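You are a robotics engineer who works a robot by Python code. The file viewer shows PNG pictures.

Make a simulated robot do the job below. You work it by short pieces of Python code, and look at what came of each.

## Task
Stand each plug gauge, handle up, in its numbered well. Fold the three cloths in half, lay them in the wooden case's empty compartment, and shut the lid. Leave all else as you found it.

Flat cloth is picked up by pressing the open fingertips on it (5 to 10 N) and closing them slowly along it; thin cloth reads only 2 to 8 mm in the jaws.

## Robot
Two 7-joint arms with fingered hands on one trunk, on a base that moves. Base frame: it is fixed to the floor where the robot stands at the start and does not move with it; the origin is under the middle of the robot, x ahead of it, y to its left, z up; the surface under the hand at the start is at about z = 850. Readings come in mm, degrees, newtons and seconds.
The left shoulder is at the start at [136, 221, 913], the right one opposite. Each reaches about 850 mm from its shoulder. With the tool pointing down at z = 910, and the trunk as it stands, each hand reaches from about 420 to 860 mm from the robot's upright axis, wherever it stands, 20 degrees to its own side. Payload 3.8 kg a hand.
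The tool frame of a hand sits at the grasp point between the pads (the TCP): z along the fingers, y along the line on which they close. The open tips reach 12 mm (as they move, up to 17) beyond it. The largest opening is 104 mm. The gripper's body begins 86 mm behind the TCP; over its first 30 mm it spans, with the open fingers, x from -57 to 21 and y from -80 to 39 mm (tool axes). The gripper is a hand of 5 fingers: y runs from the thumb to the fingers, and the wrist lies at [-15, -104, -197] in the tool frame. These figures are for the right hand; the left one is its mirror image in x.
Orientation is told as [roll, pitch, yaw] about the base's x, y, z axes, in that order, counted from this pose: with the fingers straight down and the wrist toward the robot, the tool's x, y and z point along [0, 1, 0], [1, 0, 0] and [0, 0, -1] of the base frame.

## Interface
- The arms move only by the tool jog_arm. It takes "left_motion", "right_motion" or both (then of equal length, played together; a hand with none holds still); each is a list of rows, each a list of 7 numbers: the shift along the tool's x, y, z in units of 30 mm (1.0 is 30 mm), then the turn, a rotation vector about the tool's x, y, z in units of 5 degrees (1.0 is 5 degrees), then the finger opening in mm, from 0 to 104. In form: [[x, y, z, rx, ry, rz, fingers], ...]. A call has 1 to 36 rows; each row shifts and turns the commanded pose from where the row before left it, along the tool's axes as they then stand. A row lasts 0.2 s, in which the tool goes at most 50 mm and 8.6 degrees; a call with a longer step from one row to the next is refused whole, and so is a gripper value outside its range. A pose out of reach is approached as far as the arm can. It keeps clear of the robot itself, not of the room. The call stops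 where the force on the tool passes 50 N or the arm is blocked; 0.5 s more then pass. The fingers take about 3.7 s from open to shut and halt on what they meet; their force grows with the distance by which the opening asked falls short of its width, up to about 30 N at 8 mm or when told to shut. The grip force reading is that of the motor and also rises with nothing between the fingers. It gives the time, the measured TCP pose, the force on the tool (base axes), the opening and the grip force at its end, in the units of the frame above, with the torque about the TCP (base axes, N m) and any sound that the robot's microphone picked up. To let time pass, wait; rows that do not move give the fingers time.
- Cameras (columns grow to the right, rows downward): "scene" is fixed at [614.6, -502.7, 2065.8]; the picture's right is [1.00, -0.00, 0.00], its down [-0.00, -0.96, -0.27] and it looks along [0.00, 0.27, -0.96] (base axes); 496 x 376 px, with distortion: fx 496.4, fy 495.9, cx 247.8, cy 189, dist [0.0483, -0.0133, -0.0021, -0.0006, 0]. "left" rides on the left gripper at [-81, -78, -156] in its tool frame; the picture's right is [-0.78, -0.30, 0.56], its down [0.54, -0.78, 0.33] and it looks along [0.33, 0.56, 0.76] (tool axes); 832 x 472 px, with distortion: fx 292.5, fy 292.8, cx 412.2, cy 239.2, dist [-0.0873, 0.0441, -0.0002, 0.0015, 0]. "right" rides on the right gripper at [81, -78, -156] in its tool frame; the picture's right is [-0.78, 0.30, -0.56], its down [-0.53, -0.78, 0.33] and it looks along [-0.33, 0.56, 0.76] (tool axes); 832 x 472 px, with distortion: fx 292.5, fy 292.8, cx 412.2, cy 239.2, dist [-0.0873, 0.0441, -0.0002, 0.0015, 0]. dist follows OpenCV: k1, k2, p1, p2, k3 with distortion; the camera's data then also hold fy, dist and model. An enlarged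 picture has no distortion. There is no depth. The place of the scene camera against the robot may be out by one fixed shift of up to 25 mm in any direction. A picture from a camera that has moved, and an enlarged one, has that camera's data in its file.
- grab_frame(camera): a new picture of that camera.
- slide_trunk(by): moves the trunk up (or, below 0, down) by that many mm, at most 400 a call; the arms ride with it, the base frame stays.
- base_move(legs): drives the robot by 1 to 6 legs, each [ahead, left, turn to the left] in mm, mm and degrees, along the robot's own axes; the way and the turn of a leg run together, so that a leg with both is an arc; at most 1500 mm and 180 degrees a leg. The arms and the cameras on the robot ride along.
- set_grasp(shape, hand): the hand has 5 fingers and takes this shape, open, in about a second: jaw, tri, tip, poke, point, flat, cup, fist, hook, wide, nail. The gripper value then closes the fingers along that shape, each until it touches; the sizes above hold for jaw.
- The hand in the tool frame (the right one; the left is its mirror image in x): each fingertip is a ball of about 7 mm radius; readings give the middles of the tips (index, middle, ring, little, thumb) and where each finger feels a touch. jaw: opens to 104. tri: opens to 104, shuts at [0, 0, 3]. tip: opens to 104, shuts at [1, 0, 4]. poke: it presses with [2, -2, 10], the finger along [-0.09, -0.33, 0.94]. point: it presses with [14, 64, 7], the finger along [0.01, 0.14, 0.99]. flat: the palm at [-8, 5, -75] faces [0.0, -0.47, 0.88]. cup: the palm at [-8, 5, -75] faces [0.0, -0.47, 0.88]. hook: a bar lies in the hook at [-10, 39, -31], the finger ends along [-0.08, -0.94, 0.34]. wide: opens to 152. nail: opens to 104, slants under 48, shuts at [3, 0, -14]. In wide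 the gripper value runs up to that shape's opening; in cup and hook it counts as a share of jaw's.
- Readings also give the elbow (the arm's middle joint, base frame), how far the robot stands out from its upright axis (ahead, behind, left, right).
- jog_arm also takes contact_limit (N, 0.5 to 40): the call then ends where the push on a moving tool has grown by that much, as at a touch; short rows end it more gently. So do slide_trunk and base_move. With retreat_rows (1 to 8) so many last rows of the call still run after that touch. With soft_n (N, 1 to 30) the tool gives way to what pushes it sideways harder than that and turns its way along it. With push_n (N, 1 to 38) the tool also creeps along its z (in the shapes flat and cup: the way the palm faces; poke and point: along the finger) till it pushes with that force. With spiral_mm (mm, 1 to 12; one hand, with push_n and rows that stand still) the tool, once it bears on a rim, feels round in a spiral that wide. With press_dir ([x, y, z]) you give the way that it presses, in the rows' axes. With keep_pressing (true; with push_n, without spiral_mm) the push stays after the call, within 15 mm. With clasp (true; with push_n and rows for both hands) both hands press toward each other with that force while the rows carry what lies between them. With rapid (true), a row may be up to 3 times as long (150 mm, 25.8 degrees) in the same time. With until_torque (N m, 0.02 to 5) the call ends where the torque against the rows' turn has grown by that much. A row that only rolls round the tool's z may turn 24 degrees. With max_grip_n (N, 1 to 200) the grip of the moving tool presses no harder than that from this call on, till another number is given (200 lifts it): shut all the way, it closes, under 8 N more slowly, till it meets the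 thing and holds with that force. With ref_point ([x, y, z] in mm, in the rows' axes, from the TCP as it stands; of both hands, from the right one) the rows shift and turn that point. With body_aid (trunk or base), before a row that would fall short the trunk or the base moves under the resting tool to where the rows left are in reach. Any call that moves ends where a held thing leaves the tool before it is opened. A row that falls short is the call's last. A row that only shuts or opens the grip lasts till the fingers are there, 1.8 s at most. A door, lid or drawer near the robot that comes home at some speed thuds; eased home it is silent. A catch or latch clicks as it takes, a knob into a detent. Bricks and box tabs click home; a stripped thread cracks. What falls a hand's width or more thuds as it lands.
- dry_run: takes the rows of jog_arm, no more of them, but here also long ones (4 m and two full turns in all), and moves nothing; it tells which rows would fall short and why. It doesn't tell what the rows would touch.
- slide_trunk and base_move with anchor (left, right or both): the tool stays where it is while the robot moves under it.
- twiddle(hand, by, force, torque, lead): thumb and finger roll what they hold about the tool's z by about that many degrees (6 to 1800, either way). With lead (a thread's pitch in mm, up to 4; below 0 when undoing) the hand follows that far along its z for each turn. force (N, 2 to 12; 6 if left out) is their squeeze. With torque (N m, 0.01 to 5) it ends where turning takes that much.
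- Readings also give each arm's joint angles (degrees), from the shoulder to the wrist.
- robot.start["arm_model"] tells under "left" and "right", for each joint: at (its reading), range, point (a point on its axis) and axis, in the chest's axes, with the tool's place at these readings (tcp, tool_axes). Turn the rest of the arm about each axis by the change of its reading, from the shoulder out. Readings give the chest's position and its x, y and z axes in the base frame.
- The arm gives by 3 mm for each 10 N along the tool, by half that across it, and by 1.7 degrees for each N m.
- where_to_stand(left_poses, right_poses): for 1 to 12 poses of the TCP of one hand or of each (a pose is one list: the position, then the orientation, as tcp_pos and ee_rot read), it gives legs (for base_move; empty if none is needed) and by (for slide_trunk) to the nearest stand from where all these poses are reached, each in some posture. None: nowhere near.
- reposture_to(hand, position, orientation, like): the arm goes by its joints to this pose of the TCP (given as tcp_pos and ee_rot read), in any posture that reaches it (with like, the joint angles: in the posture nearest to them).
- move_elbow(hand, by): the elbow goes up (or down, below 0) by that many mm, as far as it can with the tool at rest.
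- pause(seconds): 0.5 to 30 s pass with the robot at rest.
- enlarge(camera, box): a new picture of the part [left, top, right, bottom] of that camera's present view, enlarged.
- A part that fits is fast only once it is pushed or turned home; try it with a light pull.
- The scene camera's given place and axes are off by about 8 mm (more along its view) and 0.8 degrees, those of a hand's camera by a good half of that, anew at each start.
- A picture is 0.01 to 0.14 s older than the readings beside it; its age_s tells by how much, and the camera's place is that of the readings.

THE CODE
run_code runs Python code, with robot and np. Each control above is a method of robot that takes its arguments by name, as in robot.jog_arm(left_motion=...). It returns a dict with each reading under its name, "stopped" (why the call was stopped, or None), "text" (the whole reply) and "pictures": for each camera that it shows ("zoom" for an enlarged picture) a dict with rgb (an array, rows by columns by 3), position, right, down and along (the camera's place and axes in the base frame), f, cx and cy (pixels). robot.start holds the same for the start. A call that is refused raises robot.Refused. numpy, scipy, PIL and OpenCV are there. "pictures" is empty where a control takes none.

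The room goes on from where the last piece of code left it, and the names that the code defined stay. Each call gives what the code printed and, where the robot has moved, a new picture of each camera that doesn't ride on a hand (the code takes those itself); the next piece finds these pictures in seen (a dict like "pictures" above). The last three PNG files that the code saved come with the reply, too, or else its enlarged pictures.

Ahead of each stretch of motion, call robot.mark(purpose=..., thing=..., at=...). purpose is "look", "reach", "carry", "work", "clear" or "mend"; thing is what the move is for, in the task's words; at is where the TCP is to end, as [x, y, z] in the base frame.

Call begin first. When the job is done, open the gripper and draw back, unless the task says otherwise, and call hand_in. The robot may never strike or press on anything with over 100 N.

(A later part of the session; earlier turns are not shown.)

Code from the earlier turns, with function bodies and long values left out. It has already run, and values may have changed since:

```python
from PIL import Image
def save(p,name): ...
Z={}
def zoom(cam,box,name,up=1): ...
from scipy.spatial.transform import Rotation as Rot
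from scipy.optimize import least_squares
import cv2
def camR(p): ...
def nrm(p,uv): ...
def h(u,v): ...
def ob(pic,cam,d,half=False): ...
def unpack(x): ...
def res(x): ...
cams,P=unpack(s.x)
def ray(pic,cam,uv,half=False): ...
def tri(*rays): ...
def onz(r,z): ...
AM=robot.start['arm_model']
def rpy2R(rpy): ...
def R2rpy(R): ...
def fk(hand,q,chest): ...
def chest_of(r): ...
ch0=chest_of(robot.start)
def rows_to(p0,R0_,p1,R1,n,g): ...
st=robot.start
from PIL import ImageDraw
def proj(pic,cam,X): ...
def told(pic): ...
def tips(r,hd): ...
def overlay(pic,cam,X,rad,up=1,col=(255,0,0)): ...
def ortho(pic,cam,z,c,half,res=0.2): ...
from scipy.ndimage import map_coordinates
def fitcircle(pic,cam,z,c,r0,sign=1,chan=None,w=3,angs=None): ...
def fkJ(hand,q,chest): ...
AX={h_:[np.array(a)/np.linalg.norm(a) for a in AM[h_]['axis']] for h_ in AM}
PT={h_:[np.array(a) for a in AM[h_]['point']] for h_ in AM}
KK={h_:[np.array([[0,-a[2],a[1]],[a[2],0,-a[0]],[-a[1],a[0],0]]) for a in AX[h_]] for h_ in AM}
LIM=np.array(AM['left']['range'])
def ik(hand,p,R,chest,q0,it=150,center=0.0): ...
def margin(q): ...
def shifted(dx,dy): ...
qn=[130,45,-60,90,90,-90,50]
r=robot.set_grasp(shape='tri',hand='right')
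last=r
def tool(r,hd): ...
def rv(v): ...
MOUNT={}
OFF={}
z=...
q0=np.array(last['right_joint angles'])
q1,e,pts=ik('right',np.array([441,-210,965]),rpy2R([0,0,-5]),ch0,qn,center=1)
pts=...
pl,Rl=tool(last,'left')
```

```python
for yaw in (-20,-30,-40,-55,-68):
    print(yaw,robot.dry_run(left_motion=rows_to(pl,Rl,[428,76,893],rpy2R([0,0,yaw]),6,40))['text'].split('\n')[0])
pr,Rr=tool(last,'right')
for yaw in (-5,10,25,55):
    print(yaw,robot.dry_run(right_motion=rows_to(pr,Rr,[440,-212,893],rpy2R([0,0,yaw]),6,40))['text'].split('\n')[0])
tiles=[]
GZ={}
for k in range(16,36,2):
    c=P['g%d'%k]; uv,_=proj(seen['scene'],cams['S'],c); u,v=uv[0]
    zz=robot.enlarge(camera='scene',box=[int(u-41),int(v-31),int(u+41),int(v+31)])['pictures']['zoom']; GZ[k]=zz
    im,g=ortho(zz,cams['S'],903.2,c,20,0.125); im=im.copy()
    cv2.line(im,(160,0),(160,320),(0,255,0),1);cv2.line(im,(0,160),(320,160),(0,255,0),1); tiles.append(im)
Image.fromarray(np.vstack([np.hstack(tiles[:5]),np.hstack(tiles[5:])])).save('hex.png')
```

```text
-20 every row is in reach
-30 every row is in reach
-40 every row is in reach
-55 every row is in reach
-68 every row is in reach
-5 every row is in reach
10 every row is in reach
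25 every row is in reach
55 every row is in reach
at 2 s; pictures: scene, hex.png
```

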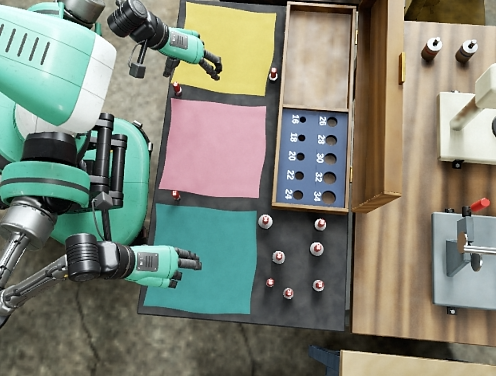

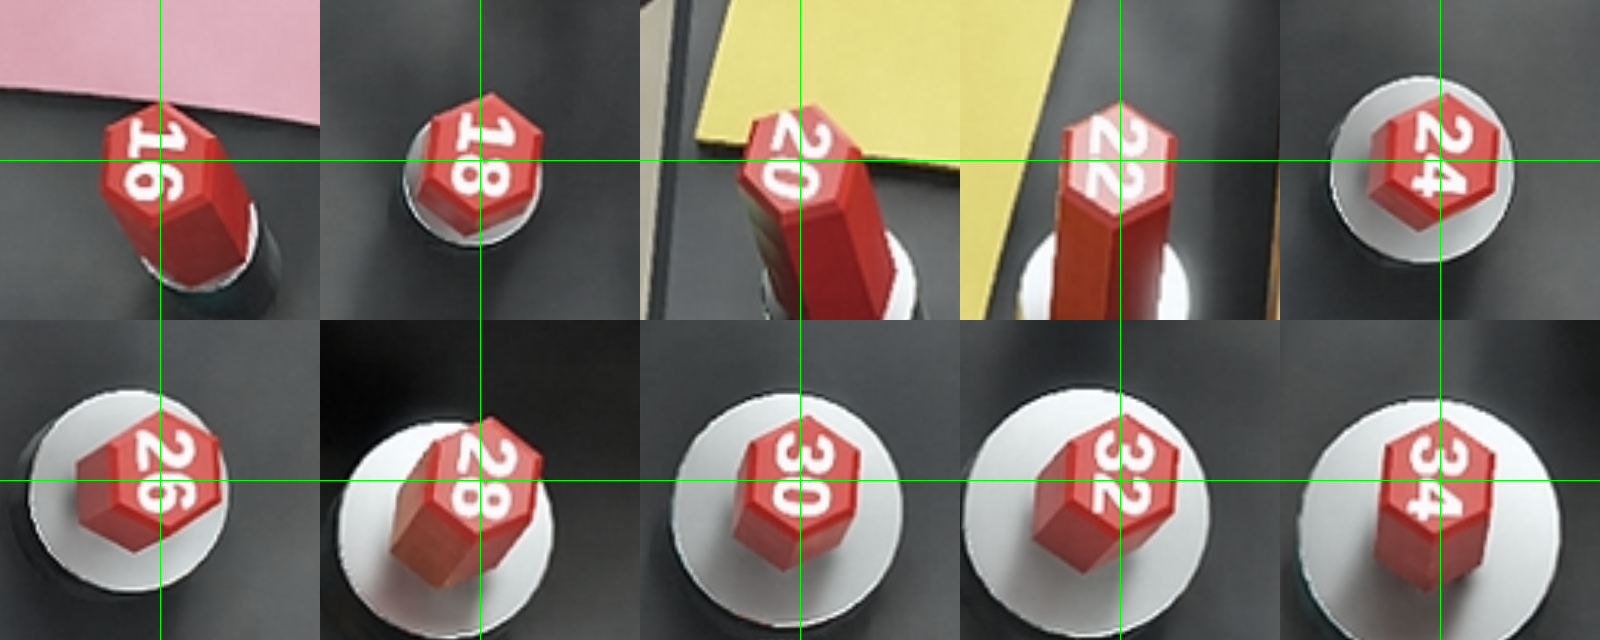

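```python
from scipy.spatial.transform import Slerp
G={16:(439.1,-210.4,-5),18:(667.3,-421.2,-7),20:(431.8,76.1,-13),22:(682.0,114.9,-2),24:(709.2,-445.3,-5),26:(780.4,-427.3,2),28:(790.75,-281.7,-7),30:(688,-360.9,-3),32:(779.7,-341,-5),34:(657.2,-274,-3)}
WELL={16:(756.02,-8.5),18:(751.67,-58.31),20:(747.33,-108.14),22:(742.92,-158.05),24:(738.57,-207.95),26:(830.9,-14.84),28:(826.57,-64.65),30:(822.23,-114.52),32:(817.77,-164.45),34:(813.42,-214.33)}
GRIP={'left':102,'right':102}
def dense(p0,R0_,wps,rad):
    pts=[np.array(p0,float)]+[np.array(w[0],float) for w in wps]
    Rs=[R0_]
    for w in wps: Rs.append(Rs[-1] if w[1] is None else (rpy2R(w[1]) if np.ndim(w[1])==1 else w[1]))
    L=[max(np.linalg.norm(pts[i+1]-pts[i]),4*np.degrees(Rot.from_matrix(Rs[i].T@Rs[i+1]).magnitude()),1e-3) for i in range(len(wps))]
    S=np.r_[0,np.cumsum(L)]; s=np.linspace(0,S[-1],800)
    rvs=np.array([Rot.from_matrix(R@R0_.T).as_rotvec() for R in Rs])
    V=np.c_[np.array(pts),rvs]; X=np.array([np.interp(s,S,V[:,j]) for j in range(6)]).T
    lin=lambda t:np.array([np.interp(t,S,V[:,j]) for j in range(6)])
    for i in range(1,len(pts)-1):
        a=min(rad,L[i-1]*0.5);b=min(rad,L[i]*0.5); A=lin(S[i]-a);B=lin(S[i]+b)
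        m=(s>S[i]-a)&(s<S[i]+b); t=((s[m]-S[i]+a)/(a+b))[:,None]; X[m]=(1-t)**2*A+2*t*(1-t)*V[i]+t*t*B
    return s,X,S
def prof(n,a=0.3,b=0.35):
    t=np.linspace(0,1,400); v=np.minimum(1,np.minimum(t/a+.08,(1-t)/b+.05)); c=np.r_[0,np.cumsum((v[1:]+v[:-1])/2)]; c/=c[-1]
    return np.interp(np.arange(1,n+1)/n,t,c)
def mkrows(hd,wps,n,rad=40,lin=False,start=None):
    p0,R0_=start or CMD[hd]; s,X,S=dense(p0,R0_,wps,rad)
    u=(np.arange(1,n+1)/n if lin else prof(n))*s[-1]; rows=[];pc,Rc=p0.copy(),R0_.copy(); g=GRIP[hd]; poses=[]
    for t in u:
        x=np.array([np.interp(t,s,X[:,j]) for j in range(6)]); R=Rot.from_rotvec(x[3:]).as_matrix()@R0_
        k=min(np.searchsorted(S,t-1e-6)-1,len(wps)-1); k=max(k,0)
        for w in wps[:k+1]:
            if len(w)>2 and w[2] is not None: g=w[2]
        rows.append([float(v) for v in list(Rc.T@(x[:3]-pc)/30)+list(np.degrees(Rot.from_matrix(Rc.T@R).as_rotvec())/5)+[g]]); pc,Rc=x[:3],R; poses.append((pc,Rc))
    return rows,poses,g
def plen(hd,wps): return dense(*CMD[hd],wps,1)[0][-1]
def brief(r,hands=('left','right')):
    print('t',r.get('clock'),'stopped:',r['stopped'],{k:v for k,v in r.items() if 'sound' in k or 'touch' in k or 'short' in k})
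    for hd in hands: print(' ',hd,r[hd+'_tcp_pos'],r[hd+'_ee_rot'],'F',r[hd+'_contact_force'],'w',r[hd+'_width'],'gf',r[hd+'_finger_force'],'elb',r[hd+'_elbow'],'q',np.round(r[hd+'_joint angles']).astype(int).tolist())
    known=('clock','left_','right_','trunk travel','robot x','stands out','chest ')
    for l in r['text'].split('\n'):
        if not l.startswith(known): print('  #',l)
def go(left=None,right=None,n=None,v=28,rad=40,lin=False,dry=False,pre=None,post=None,**kw):
    global last
    H={k:w for k,w in(('left',left),('right',right)) if w is not None}
    if n is None: n=int(min(36,max(2,np.ceil(max(plen(k,w) for k,w in H.items())/v)+1)))
    M={k:mkrows(k,w,n,rad,lin) for k,w in H.items()}
    args={k+'_motion':(pre[k] if pre else [])+M[k][0]+([[0]*6+[M[k][2]]]*post if post else []) for k in H}
    if dry:
        t=robot.dry_run(**args)['text']; print([l for l in t.split('\n') if 'fingertips' not in l]); return M
    r=robot.jog_arm(**args,**kw); last=r
    for k in H:
        GRIP[k]=M[k][2]; CMD[k]=M[k][1][-1]
        if r['stopped'] or np.linalg.norm(CMD[k][0]-r[k+'_tcp_pos'])>6 or 'push_n' in kw or 'soft_n' in kw: CMD[k]=tool(r,k)
    brief(r,tuple(H))
    for k in H: print('  ',k,'told-target',np.array(r[k+'_tcp_pos'])-M[k][1][-1][0])
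    return r
q1,e,pts=ik('right',np.array([440,-212,960]),rpy2R([0,0,25]),ch0,qn,center=1); print(q1,e,pts[3])
for t in np.linspace(0,1,6):
    p,R,pts,_=fkJ('right',q0+(q1-q0)*t,ch0); print(p,R2rpy(R),pts[3])
robot.mark(purpose='reach',thing='plug gauge 16',at=[440,-212,895])
last=robot.reposture_to(hand='right',position=[440,-212,960],orientation=[0,0,25],like=[float(v) for v in q1]); brief(last)
CMD={k:tool(last,k) for k in('left','right')}
```

```text
[127.1  74.1 -49.2 127.3 104.8 -96.2  33.3] 0.044830490064921305 [ 232.3 -496.   949.8]
[ 448.2 -394.1 1045.3] [-0.5 -0.  -0.2] [  90.2 -479.2 1044.9]
[ 441.3 -393.7 1012.1] [5.8 0.1 0.4] [  92.4 -498.6  998.1]
[ 444.8 -366.8  985.6] [9.8 0.1 4.3] [ 114.1 -510.2  959.4]
[ 450.  -320.9  970.1] [10.4 -0.1 10.7] [ 150.  -513.5  936.2]
[ 449.5 -265.8  963.6] [ 7.2 -0.4 18. ] [ 192.3 -508.6  932.7]
[ 440. -212.  960.] [ 0. -0. 25.] [ 232.3 -496.   949.8]
t 4.3 stopped: None {}
  left [479.4, 55.1, 996.9] [0.1, -0.3, -0.4] F [0.2, -0.1, 0.1] w 102.0 gf 0.0 elb [328.1, 374.2, 1073.9] q [155, 37, -78, 112, 96, -101, 75]
  right [439.9, -211.7, 959.4] [-0.3, 0.1, 25.2] F [0.0, 0.2, -0.2] w 102.2 gf 0.1 elb [237.0, -495.0, 947.0] q [124, 73, -46, 127, 104, -97, 33]
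at 4 s; pictures: scene
```

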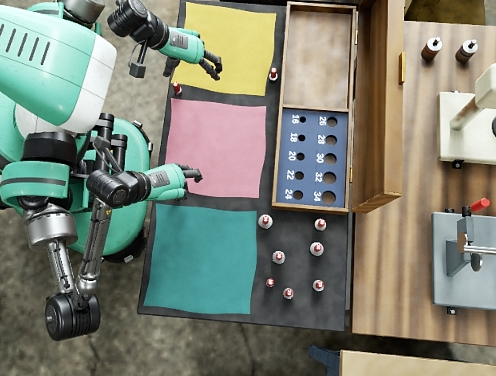

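```python
def hcam(pic,hd,r=None):
    r=r or last; p,R=tool(r,hd)
    return (np.array(pic['position'])+R@MOUNT[hd][0], rv(R@MOUNT[hd][1])@camR(pic))   # in the told frame
def frame(c): return robot.grab_frame(camera=c)['pictures'][c]
def zoom_at(c,cam,X,half,fr=None):
    fr=fr or frame(c); uv,dd=proj(fr,cam,X); u,v=uv[0]; H_,W_=fr['rgb'].shape[:2]
    hh=max(half*fr['f']/dd[0],H_/12); hw=hh*W_/H_
    u=np.clip(u,hw,W_-hw);v=np.clip(v,hh,H_-hh)
    return robot.enlarge(camera=c,box=[int(round(t)) for t in(u-hw,v-hh,u+hw,v+hh)])['pictures']['zoom']
def gmodel(k,c,yaw,R=np.eye(3)):
    # c: centre of the bottom face
    a=np.radians(np.arange(0,361,10)); L=[]
    for z in(0,20): L.append(np.c_[k/2*np.cos(a),k/2*np.sin(a),z+0*a])
    b=np.radians(yaw+30+60*np.arange(7)); hx=np.c_[8.08*np.cos(b),8.08*np.sin(b)]
    for z in(21,52): L.append(np.c_[hx,np.full(7,z)])
    return [l@R.T+c for l in L]
def draw(pic,cam,lines,up=1,col=(0,255,0),im=None):
    if im is None: im=Image.fromarray(pic['rgb']); im=im.resize((im.width*up,im.height*up),Image.LANCZOS)
    d=ImageDraw.Draw(im)
    for l in lines:
        uv,_=proj(pic,cam,l); d.line([tuple((p+.5)*up-.5) for p in uv],fill=col)
    return im
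def circ(c,r,z,n=37):
    a=np.linspace(0,2*np.pi,n); return np.c_[c[0]+r*np.cos(a),c[1]+r*np.sin(a),z+0*a]
def checkg(hd,k,name):
    fr=frame(hd); cam=hcam(fr,hd); c=np.array([G[k][0],G[k][1],850.3])-OFF[hd]
    z=zoom_at(hd,cam,c+[0,0,35],50,fr); im=draw(z,cam,gmodel(k,c,G[k][2]))
    im=draw(z,cam,[circ(t,.3,t[2]) for t in tips(last,hd)[[0,1,4]]],col=(255,255,0),im=im); im.save(name); return fr,z,cam
fr,z,cam=checkg('right',16,'a.png'); save(fr,'b.png')
```

```text
at 4 s; pictures: a.png, b.png
```

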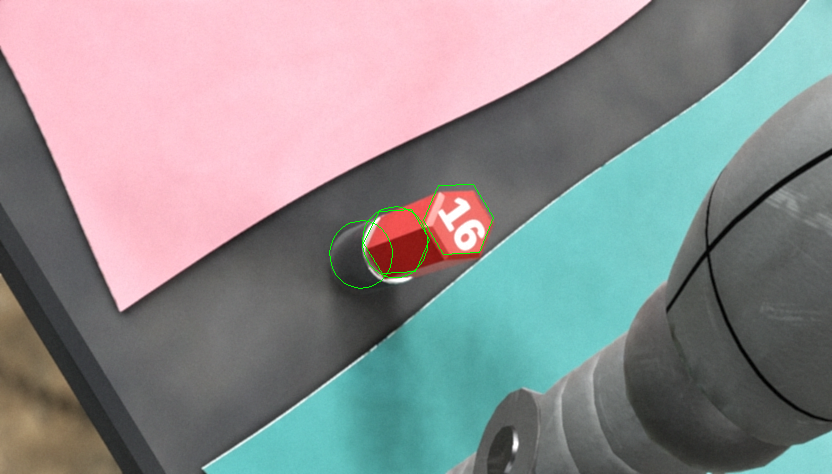

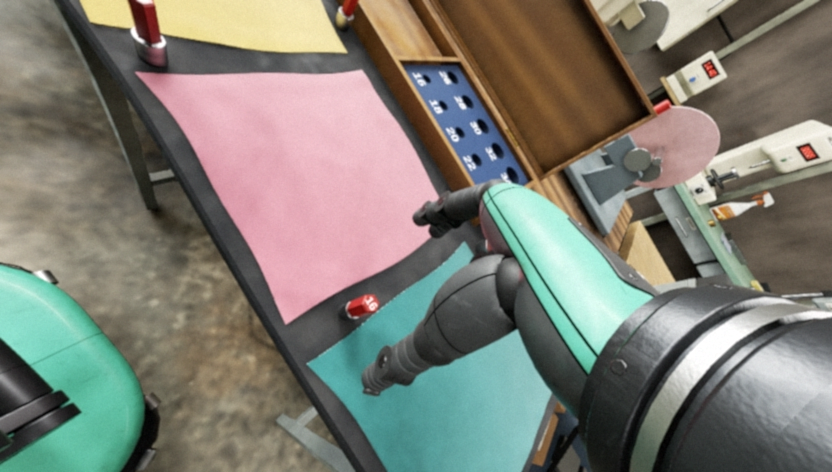

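```python
def pray(pic,cam,uv):
    d=cam[1]@nrm(pic,uv); return cam[0],d/np.linalg.norm(d)
for uv in [(152,209),(278,420),(310,410),(340,465)]: print(uv,onz(pray(fr,cam,uv),0),onz(pray(fr,cam,uv),200))
print('leg top',onz(pray(fr,cam,(75,25)),800))
X=onz(pray(z,cam,(458,223)),903.2-OFF['right'][2]); print('g16 told frame',X, np.array(G[16][:2])-OFF['right'][:2])
zoom('right',[230,370,400,472],'a')
robot.mark(purpose='reach',thing='plug gauges 20 and 16',at=[428,75,896])
gl=np.array([G[20][0],G[20][1],895])-OFF['left']; gr=np.r_[X[:2],895]
r=go(left=[(gl+[0,0,45],[0,0,-43],38),(gl,None)],right=[(gr,[0,0,25],38)],n=13)
```

```text
(152, 209) [458.2 318.6   0. ] [435.6 230.4 200. ]
(278, 420) [ 383.4 -464.5    0. ] [ 374.2 -412.4  200. ]
(310, 410) [ 471.6 -517.3    0. ] [ 446.6 -455.7  200. ]
(340, 465) [ 439.3 -728.5    0. ] [ 420.1 -629.   200. ]
leg top [412.9 149.5 800. ]
g16 told frame [ 438.7 -212.8  903.3] [ 439.8 -212.5]
t 7.3 stopped: None {}
  left [427.2, 74.8, 896.8] [0.1, -0.1, -42.8] F [-0.2, 0.2, 0.1] w 38.2 gf 0.1 elb [294.9, 458.9, 980.0] q [136, 60, -70, 135, 101, -78, 38]
  right [438.6, -212.5, 895.5] [0.3, -0.1, 25.1] F [-0.3, -0.1, 0.2] w 39.4 gf 0.0 elb [189.2, -508.9, 932.1] q [115, 84, -48, 137, 102, -85, 32]
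  # left joints allow a turn about the tool's z of: [190.0, -30.0]
  # right joints allow a turn about the tool's z of: [80.0, -150.0]
   left told-target [-0.6 -0.4  0.3]
   right told-target [-0.1  0.3  0.5]
at 7 s; pictures: scene, a.png
```

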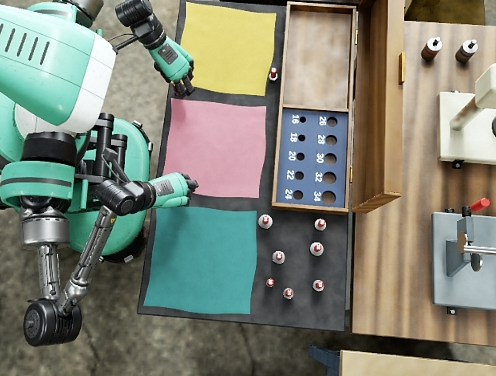

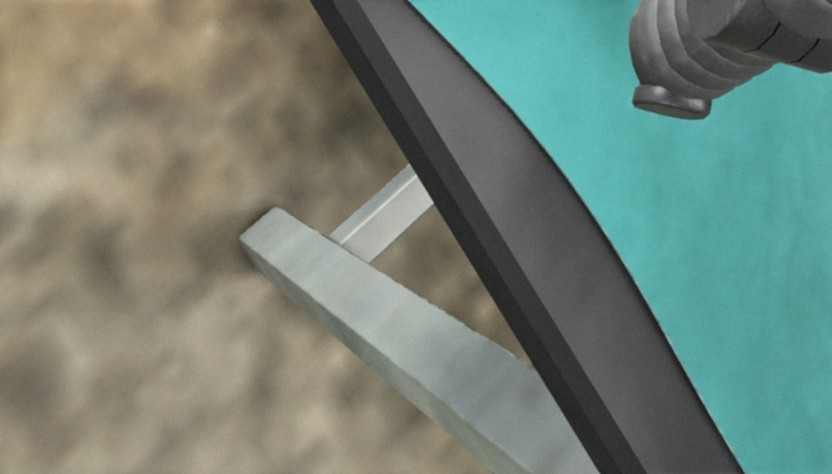

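```python
print(last['left_fingertips'],last['right_fingertips'])
frl,zl,caml=checkg('left',20,'a.png'); frr,zr,camr=checkg('right',16,'b.png')
zs=zoom_at('scene',cams['S'],np.r_[G[20][:2],900],60); im=draw(zs,cams['S'],[circ(t+OFF['left'],7,t[2]+OFF['left'][2]) for t in tips(last,'left')[[0,1,4]]],up=2); im.save('c.png')
```

```text
[[-7.9, 26.1, 4.8], [8.5, 25.9, 4.6], [24.3, -6.9, -55.0], [37.4, -7.8, -61.8], [0.2, -26.9, 3.9]] [[8.4, 26.3, 4.3], [-9.1, 26.1, 3.4], [-24.8, -7.1, -55.6], [-35.9, -8.0, -60.6], [-0.4, -27.6, 2.5]]
at 7 s; pictures: a.png, b.png, c.png
```

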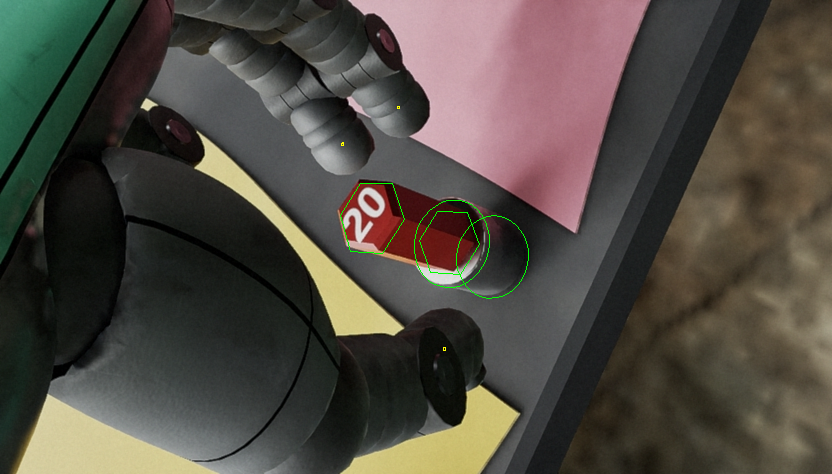

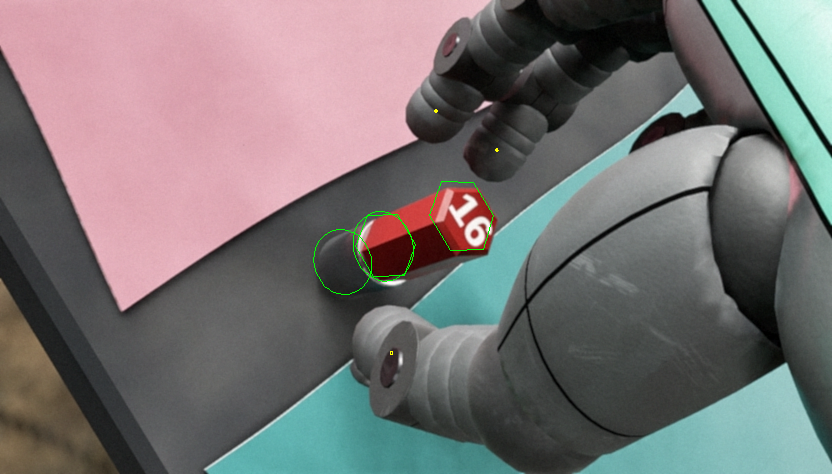

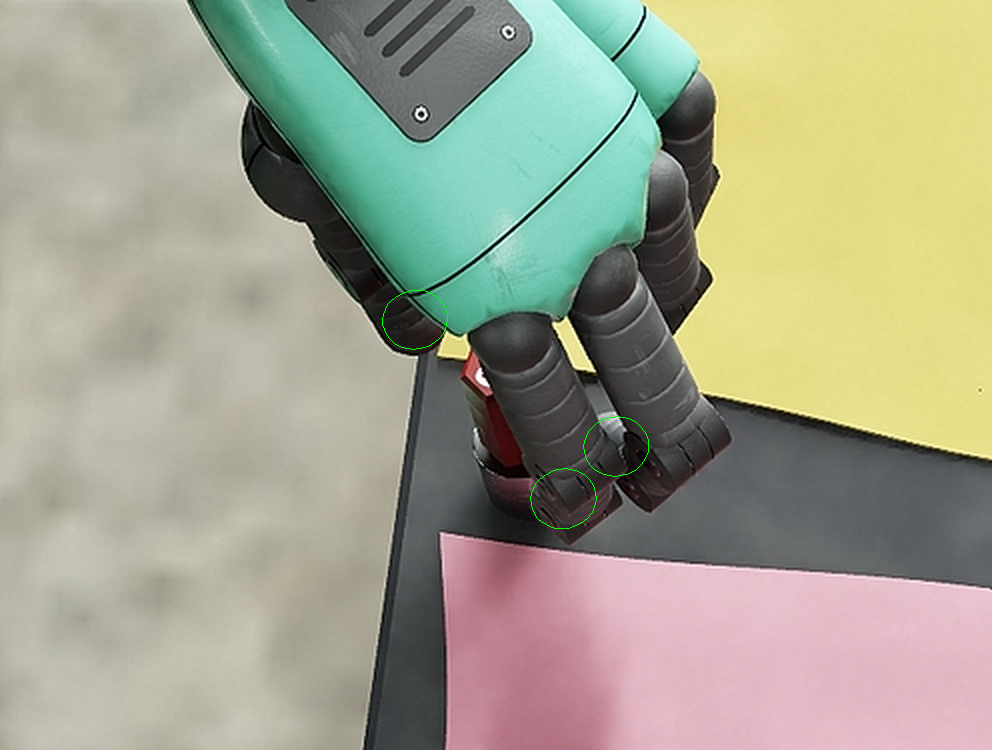

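```python
robot.mark(purpose='reach',thing='plug gauges 20 and 16',at=[428,75,896])
r=robot.jog_arm(left_motion=[[0]*6+[0]],right_motion=[[0]*6+[0]],max_grip_n=10); last=r; GRIP={'left':0,'right':0}; print(r['text'])
frl,zl,caml=checkg('left',20,'a.png'); frr,zr,camr=checkg('right',16,'b.png')
```

```text
clock: 9.6
left_tcp_pos: [427.7, 74.8, 896.5]
left_ee_rot: [0.1, -0.1, -42.8]
left_contact_force: [-0.2, -0.3, 0.4]
left_mean force: [-0.1, -0.1, 0.2]
left_wrist_torque: [-0.02, 0.01, 0.0]
left_width: 4.9
left_finger_force: 10.2
left_shape: tri
left_fingertips: [[-8.6, 6.4, 5.1], [9.3, 10.6, 4.0], [24.5, -6.9, -61.6], [36.2, -7.1, -67.4], [1.2, -12.8, 2.9]]
left_touch: [[-5.3, 1.4, 3.2], [8.3, 4.6, 4.9], -, -, [2.4, -8.3, 3.3]]
left_joint angles: [135.9, 59.5, -70.1, 134.7, 100.7, -78.2, 38.3]
left_elbow: [294.9, 458.9, 980.0]
right_tcp_pos: [438.6, -212.6, 895.8]
right_ee_rot: [0.3, -0.1, 25.1]
right_contact_force: [-0.5, 0.1, 0.3]
right_mean force: [-0.3, 0.12, 0.21]
right_wrist_torque: [0.0, -0.07, -0.03]
right_width: 7.8
right_finger_force: 6.5
right_shape: tri
right_fingertips: [[8.0, 8.2, 3.0], [-8.5, 10.8, 4.2], [-24.7, -7.4, -59.7], [-35.3, -7.4, -66.4], [-0.3, -12.5, 3.8]]
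right_touch: [[4.7, 2.6, 3.1], [-5.9, 6.5, 4.0], -, -, [-2.4, -7.5, 3.6]]
right_joint angles: [115.4, 83.9, -47.9, 136.9, 101.7, -85.3, 31.8]
right_elbow: [189.2, -508.9, 932.1]
left joints allow a turn about the tool's z of: [190.0, -30.0]
right joints allow a turn about the tool's z of: [80.0, -150.0]
trunk travel left (down, up): [-32.0, 424.0]
robot x, y, heading: [1.7, 3.5, 0.1]
stands out: [490.0, 320.0, 520.0, 580.0]
chest position: [100.3, -0.1, 931.1]
chest axes: [[0.8937, 0.0, -0.4486], [0.0, 1.0, 0.0], [0.4486, 0.0, 0.8937]]
at 10 s; pictures: scene, a.png, b.png
```

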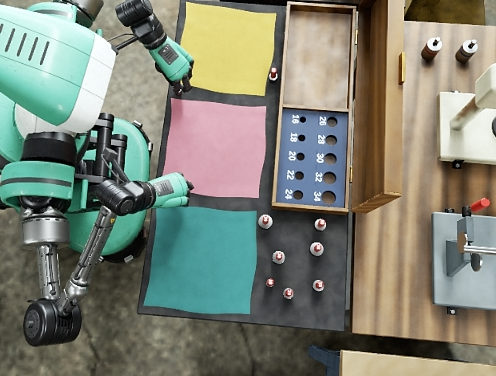

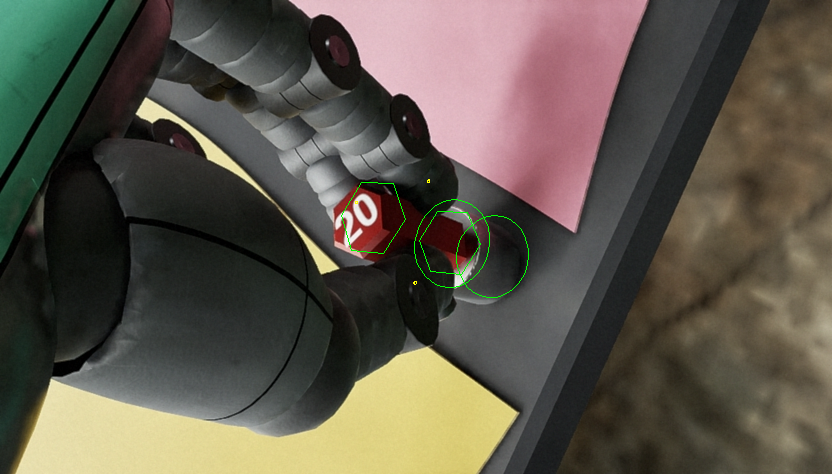

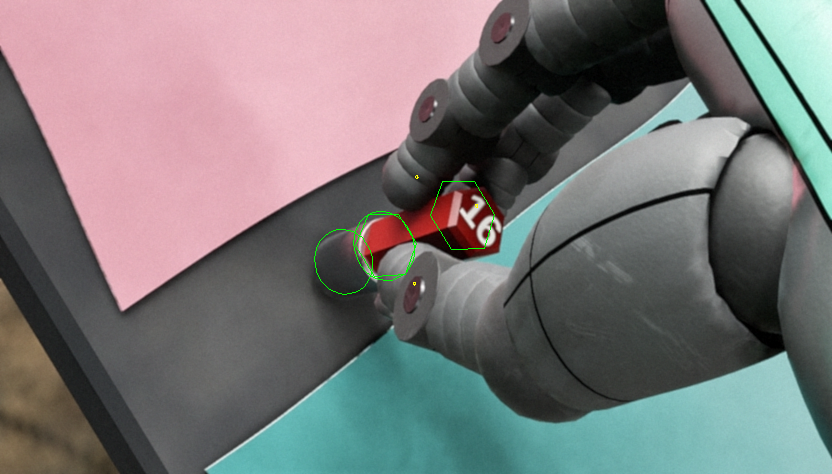

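```python
GR={'left':dict(r=last,fr=frl,z=zl),'right':dict(r=last,fr=frr,z=zr)}
robot.mark(purpose='carry',thing='plug gauges 16 and 20',at=[756,-10,930])
pl=CMD['left'][0];pr=CMD['right'][0]
r=go(left=[(pl+[0,0,40],None),(pl+[40,15,65],[0,0,-40])],right=[(pr+[0,0,40],None),(pr+[45,10,65],[0,0,20])],n=6,rad=25)
last=robot.base_move(legs=[[120,0,0]]); print(last['text'])
```

```text
t 11.2 stopped: None {'left_touch': [[-5.5, 1.3, 4.3], [7.9, 5.3, 4.2], None, None, [2.0, -6.4, 3.9]], 'right_touch': [[4.2, 4.1, 3.5], [-8.0, 5.2, 3.8], None, None, [-1.7, -7.2, 2.7]]}
  left [467.7, 89.9, 961.9] [-0.1, 0.1, -40.1] F [-0.1, 0.0, -0.7] w 4.9 gf 10.2 elb [306.9, 443.0, 1000.9] q [141, 54, -69, 120, 105, -85, 32]
  right [484.0, -202.7, 960.7] [0.4, -0.3, 19.7] F [-0.2, 0.1, -0.6] w 8.1 gf 10.1 elb [273.0, -478.1, 947.0] q [123, 66, -48, 122, 95, -99, 38]
  # left joints allow a turn about the tool's z of: [130.0, -90.0]
  # right joints allow a turn about the tool's z of: [70.0, -120.0]
   left told-target [-0.1 -0.3  0.4]
   right told-target [0.3 0.1 0.7]
clock: 13.3
left_tcp_pos: [587.5, 89.8, 960.8]
left_ee_rot: [-0.1, 0.1, -40.1]
left_contact_force: [0.1, 0.1, -0.8]
left_wrist_torque: [-0.01, 0.01, -0.01]
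left_width: 6.8
left_finger_force: 9.8
left_shape: tri
left_fingertips: [[-8.5, 4.9, 4.4], [10.1, 10.1, 3.9], [24.9, -4.2, -65.0], [37.1, -6.0, -71.5], [1.0, -12.5, 1.8]]
left_touch: [[-5.4, 1.8, 3.7], [8.4, 4.7, 3.3], -, -, [1.8, -8.8, 2.9]]
left_joint angles: [140.8, 54.6, -68.9, 120.0, 104.6, -84.9, 32.5]
left_elbow: [426.0, 442.9, 1000.0]
right_tcp_pos: [603.6, -202.5, 960.1]
right_ee_rot: [0.4, -0.3, 19.8]
right_contact_force: [-0.2, 0.1, -0.5]
right_wrist_torque: [-0.01, -0.03, -0.02]
right_width: 7.4
right_finger_force: 9.8
right_shape: tri
right_fingertips: [[8.5, 7.4, 2.8], [-9.9, 9.9, 4.4], [-25.1, -4.1, -65.9], [-37.2, -5.1, -70.0], [-0.3, -11.7, 2.1]]
right_touch: [[4.4, 3.6, 3.6], [-8.4, 5.5, 3.3], -, -, [-1.6, -7.2, 2.9]]
right_joint angles: [122.7, 65.8, -47.9, 122.0, 95.2, -99.0, 37.5]
right_elbow: [391.9, -477.8, 947.0]
trunk travel left (down, up): [-32.0, 424.0]
robot x, y, heading: [115.0, -2.4, -0.1]
stands out: [540.0, 350.0, 520.0, 550.0]
chest position: [220.5, -0.0, 930.0]
chest axes: [[0.8928, 0.0001, -0.4505], [-0.0001, 1.0, 0.0], [0.4505, 0.0, 0.8928]]
at 13 s; pictures: scene
```

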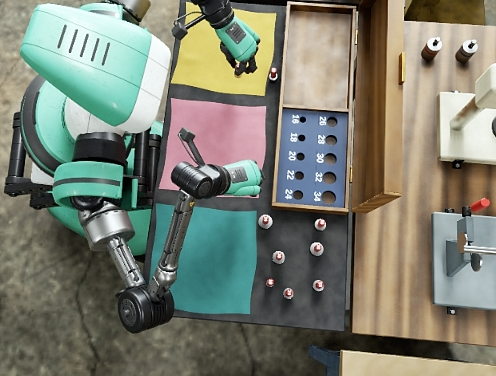

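```python
frl=frame('left');frr=frame('right'); save(frl,'a.png'); save(frr,'b.png')
out=[]
for hd,fr in(('left',frl),('right',frr)):
    cam=hcam(fr,hd); p,R=tool(last,hd); z=zoom_at(hd,cam,p+R@[0,0,15],25,fr); out.append(z['rgb']); print(z['f'])
Image.fromarray(np.vstack(out)).save('c.png')
```

```text
1720.1
1721.8
at 13 s; pictures: a.png, b.png, c.png
```

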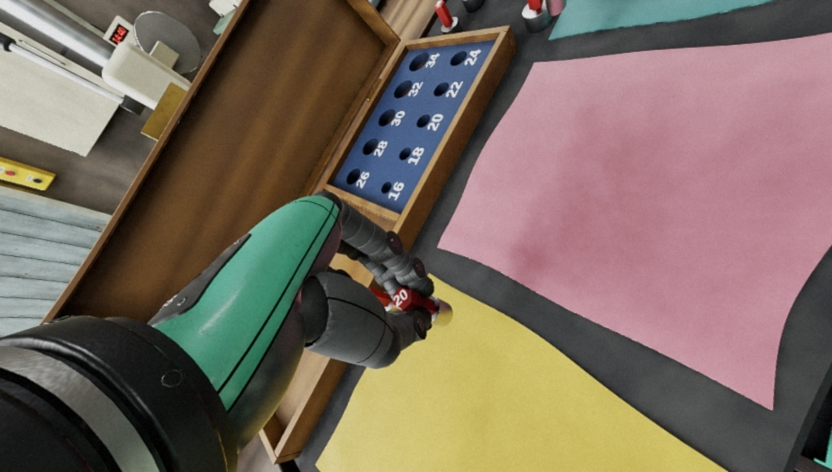

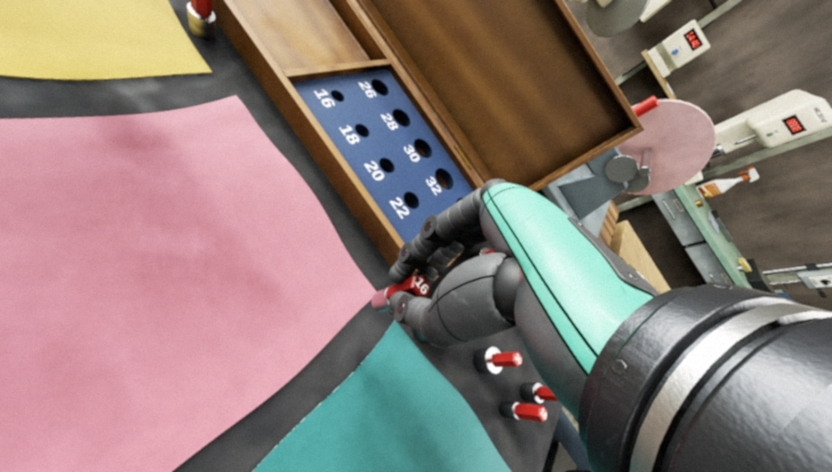

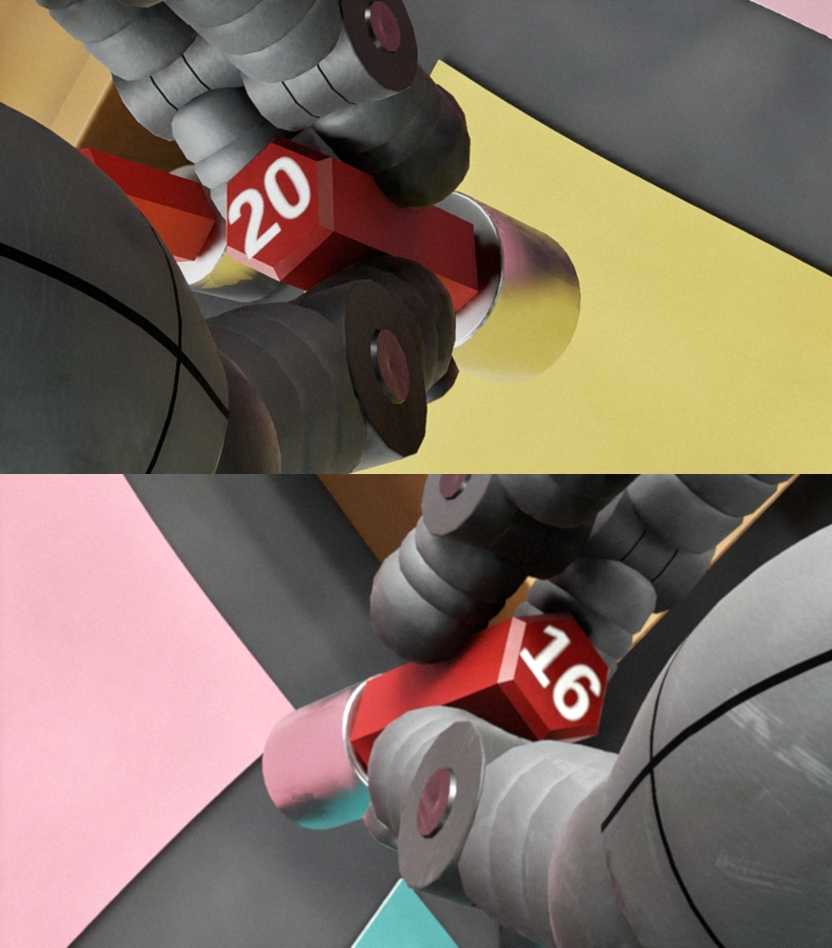

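```python
from scipy.ndimage import gaussian_filter
ZP=873.5
def prep(pic):
    if '_f' not in pic: pic['_f']=[gaussian_filter(pic['rgb'][...,c].astype(float),0.8) for c in range(3)]
    return pic['_f']
def search(pic,uv,nv,w,mode):
    ims=prep(pic); t=np.arange(-w,w+.01,0.25)
    U=uv[:,0,None]+nv[:,0,None]*t; V=uv[:,1,None]+nv[:,1,None]*t
    vals=np.array([map_coordinates(im,[V,U],order=1,mode='nearest') for im in ims]); g=np.gradient(vals,axis=2)*4
    if mode=='well': s=g[2]-0.6*g[0]
    elif mode=='red': s=-(g[0]-g[1])
    else: s=np.sqrt((g**2).sum(0))
    k=np.argmax(s*(1-0.3*(t/w)**2),axis=1); H_,W_=ims[0].shape
    ok=(uv[:,0]>w)&(uv[:,0]<W_-w)&(uv[:,1]>w)&(uv[:,1]<H_-w)&(k>0)&(k<len(t)-1)
    return t[k],s[np.arange(len(k)),k],ok
def pnp(pics,cam0,wells=None,ws=(2.5,1.2,0.7),verbose=True):
    # camera pose in the world from the wells' rims
    wells=wells or list(WELL); a=np.radians(np.arange(0,360,6)); X=[];N=[]
    for k in wells:
        n_=np.c_[np.cos(a),np.sin(a),0*a]; X.append(np.r_[WELL[k],ZP]+n_*(k/2+0.5)); N.append(n_)
    X=np.vstack(X);N=np.vstack(N); T=np.cross([0,0,1],N); x=np.zeros(6); piv=X.mean(0)
    mk=lambda x:(cam0[0]+x[:3],rv(x[3:])@cam0[1])
    for w in ws:
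        D=[]
        for pic in pics:
            cam=mk(x); uv,dd=proj(pic,cam,X); tt=proj(pic,cam,X+T*.1)[0]-uv; nv=np.c_[tt[:,1],-tt[:,0]]; nv/=np.linalg.norm(nv,axis=1)[:,None]
            nv*=np.sign(np.sum(nv*(proj(pic,cam,X+N*.1)[0]-uv),1))[:,None]
            sc_=pic['f']/np.median(dd); t,s,ok=search(pic,uv,nv,max(2,w*sc_),'well'); ok&=s>3
            D.append((pic,ok,uv+nv*t[:,None],nv,sc_))
        def f(x): return np.concatenate([(np.sum((proj(pic,mk(x),X[ok])[0]-q[ok])*nv[ok],1)/sc_/0.12) if ok.any() else np.zeros(0) for pic,ok,q,nv,sc_ in D]+[x[:3]/3,x[3:]/0.3])
        s=least_squares(f,x,loss='cauchy',f_scale=max(1,w*2)); x=s.x
    if verbose: print('pnp',x.round(2),'n',len(s.fun)-6,'med mm',round(np.median(np.abs(s.fun[:-6]))*.12,3))
    return mk(x)
def wcam(pic,hd,r=None):
    c=hcam(pic,hd,r); return (c[0]+OFF[hd],c[1])
def wellpics(hd,fr,cs=((790,-40),(783,-115),(777,-190)),half=50):
    return [zoom_at(hd,wcam(fr,hd),np.r_[c,ZP],half,fr) for c in cs]
def wl(): return [circ(WELL[k],k/2+.5,ZP) for k in WELL]
CW={}
for hd,fr in(('left',frl),('right',frr)):
    pics=wellpics(hd,fr); CW[hd]=pnp(pics,wcam(fr,hd),ws=(4,2.5,1.2,.7)); draw(pics[1],CW[hd],wl()).save(hd+'.png')
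z30=zoom_at('right',CW['right'],np.r_[G[30][:2],878],30,frr); draw(z30,CW['right'],gmodel(30,np.r_[G[30][:2],850.3],G[30][2]),up=2).save('a.png')
```

```text
pnp [-1.2  0.4  1.2 -0.1  0.3  0.3] n 868 med mm 0.062
pnp [-2.8  1.4  0.2 -0.2 -0.5  0.4] n 730 med mm 0.071
at 13 s; pictures: left.png, right.png, a.png
```

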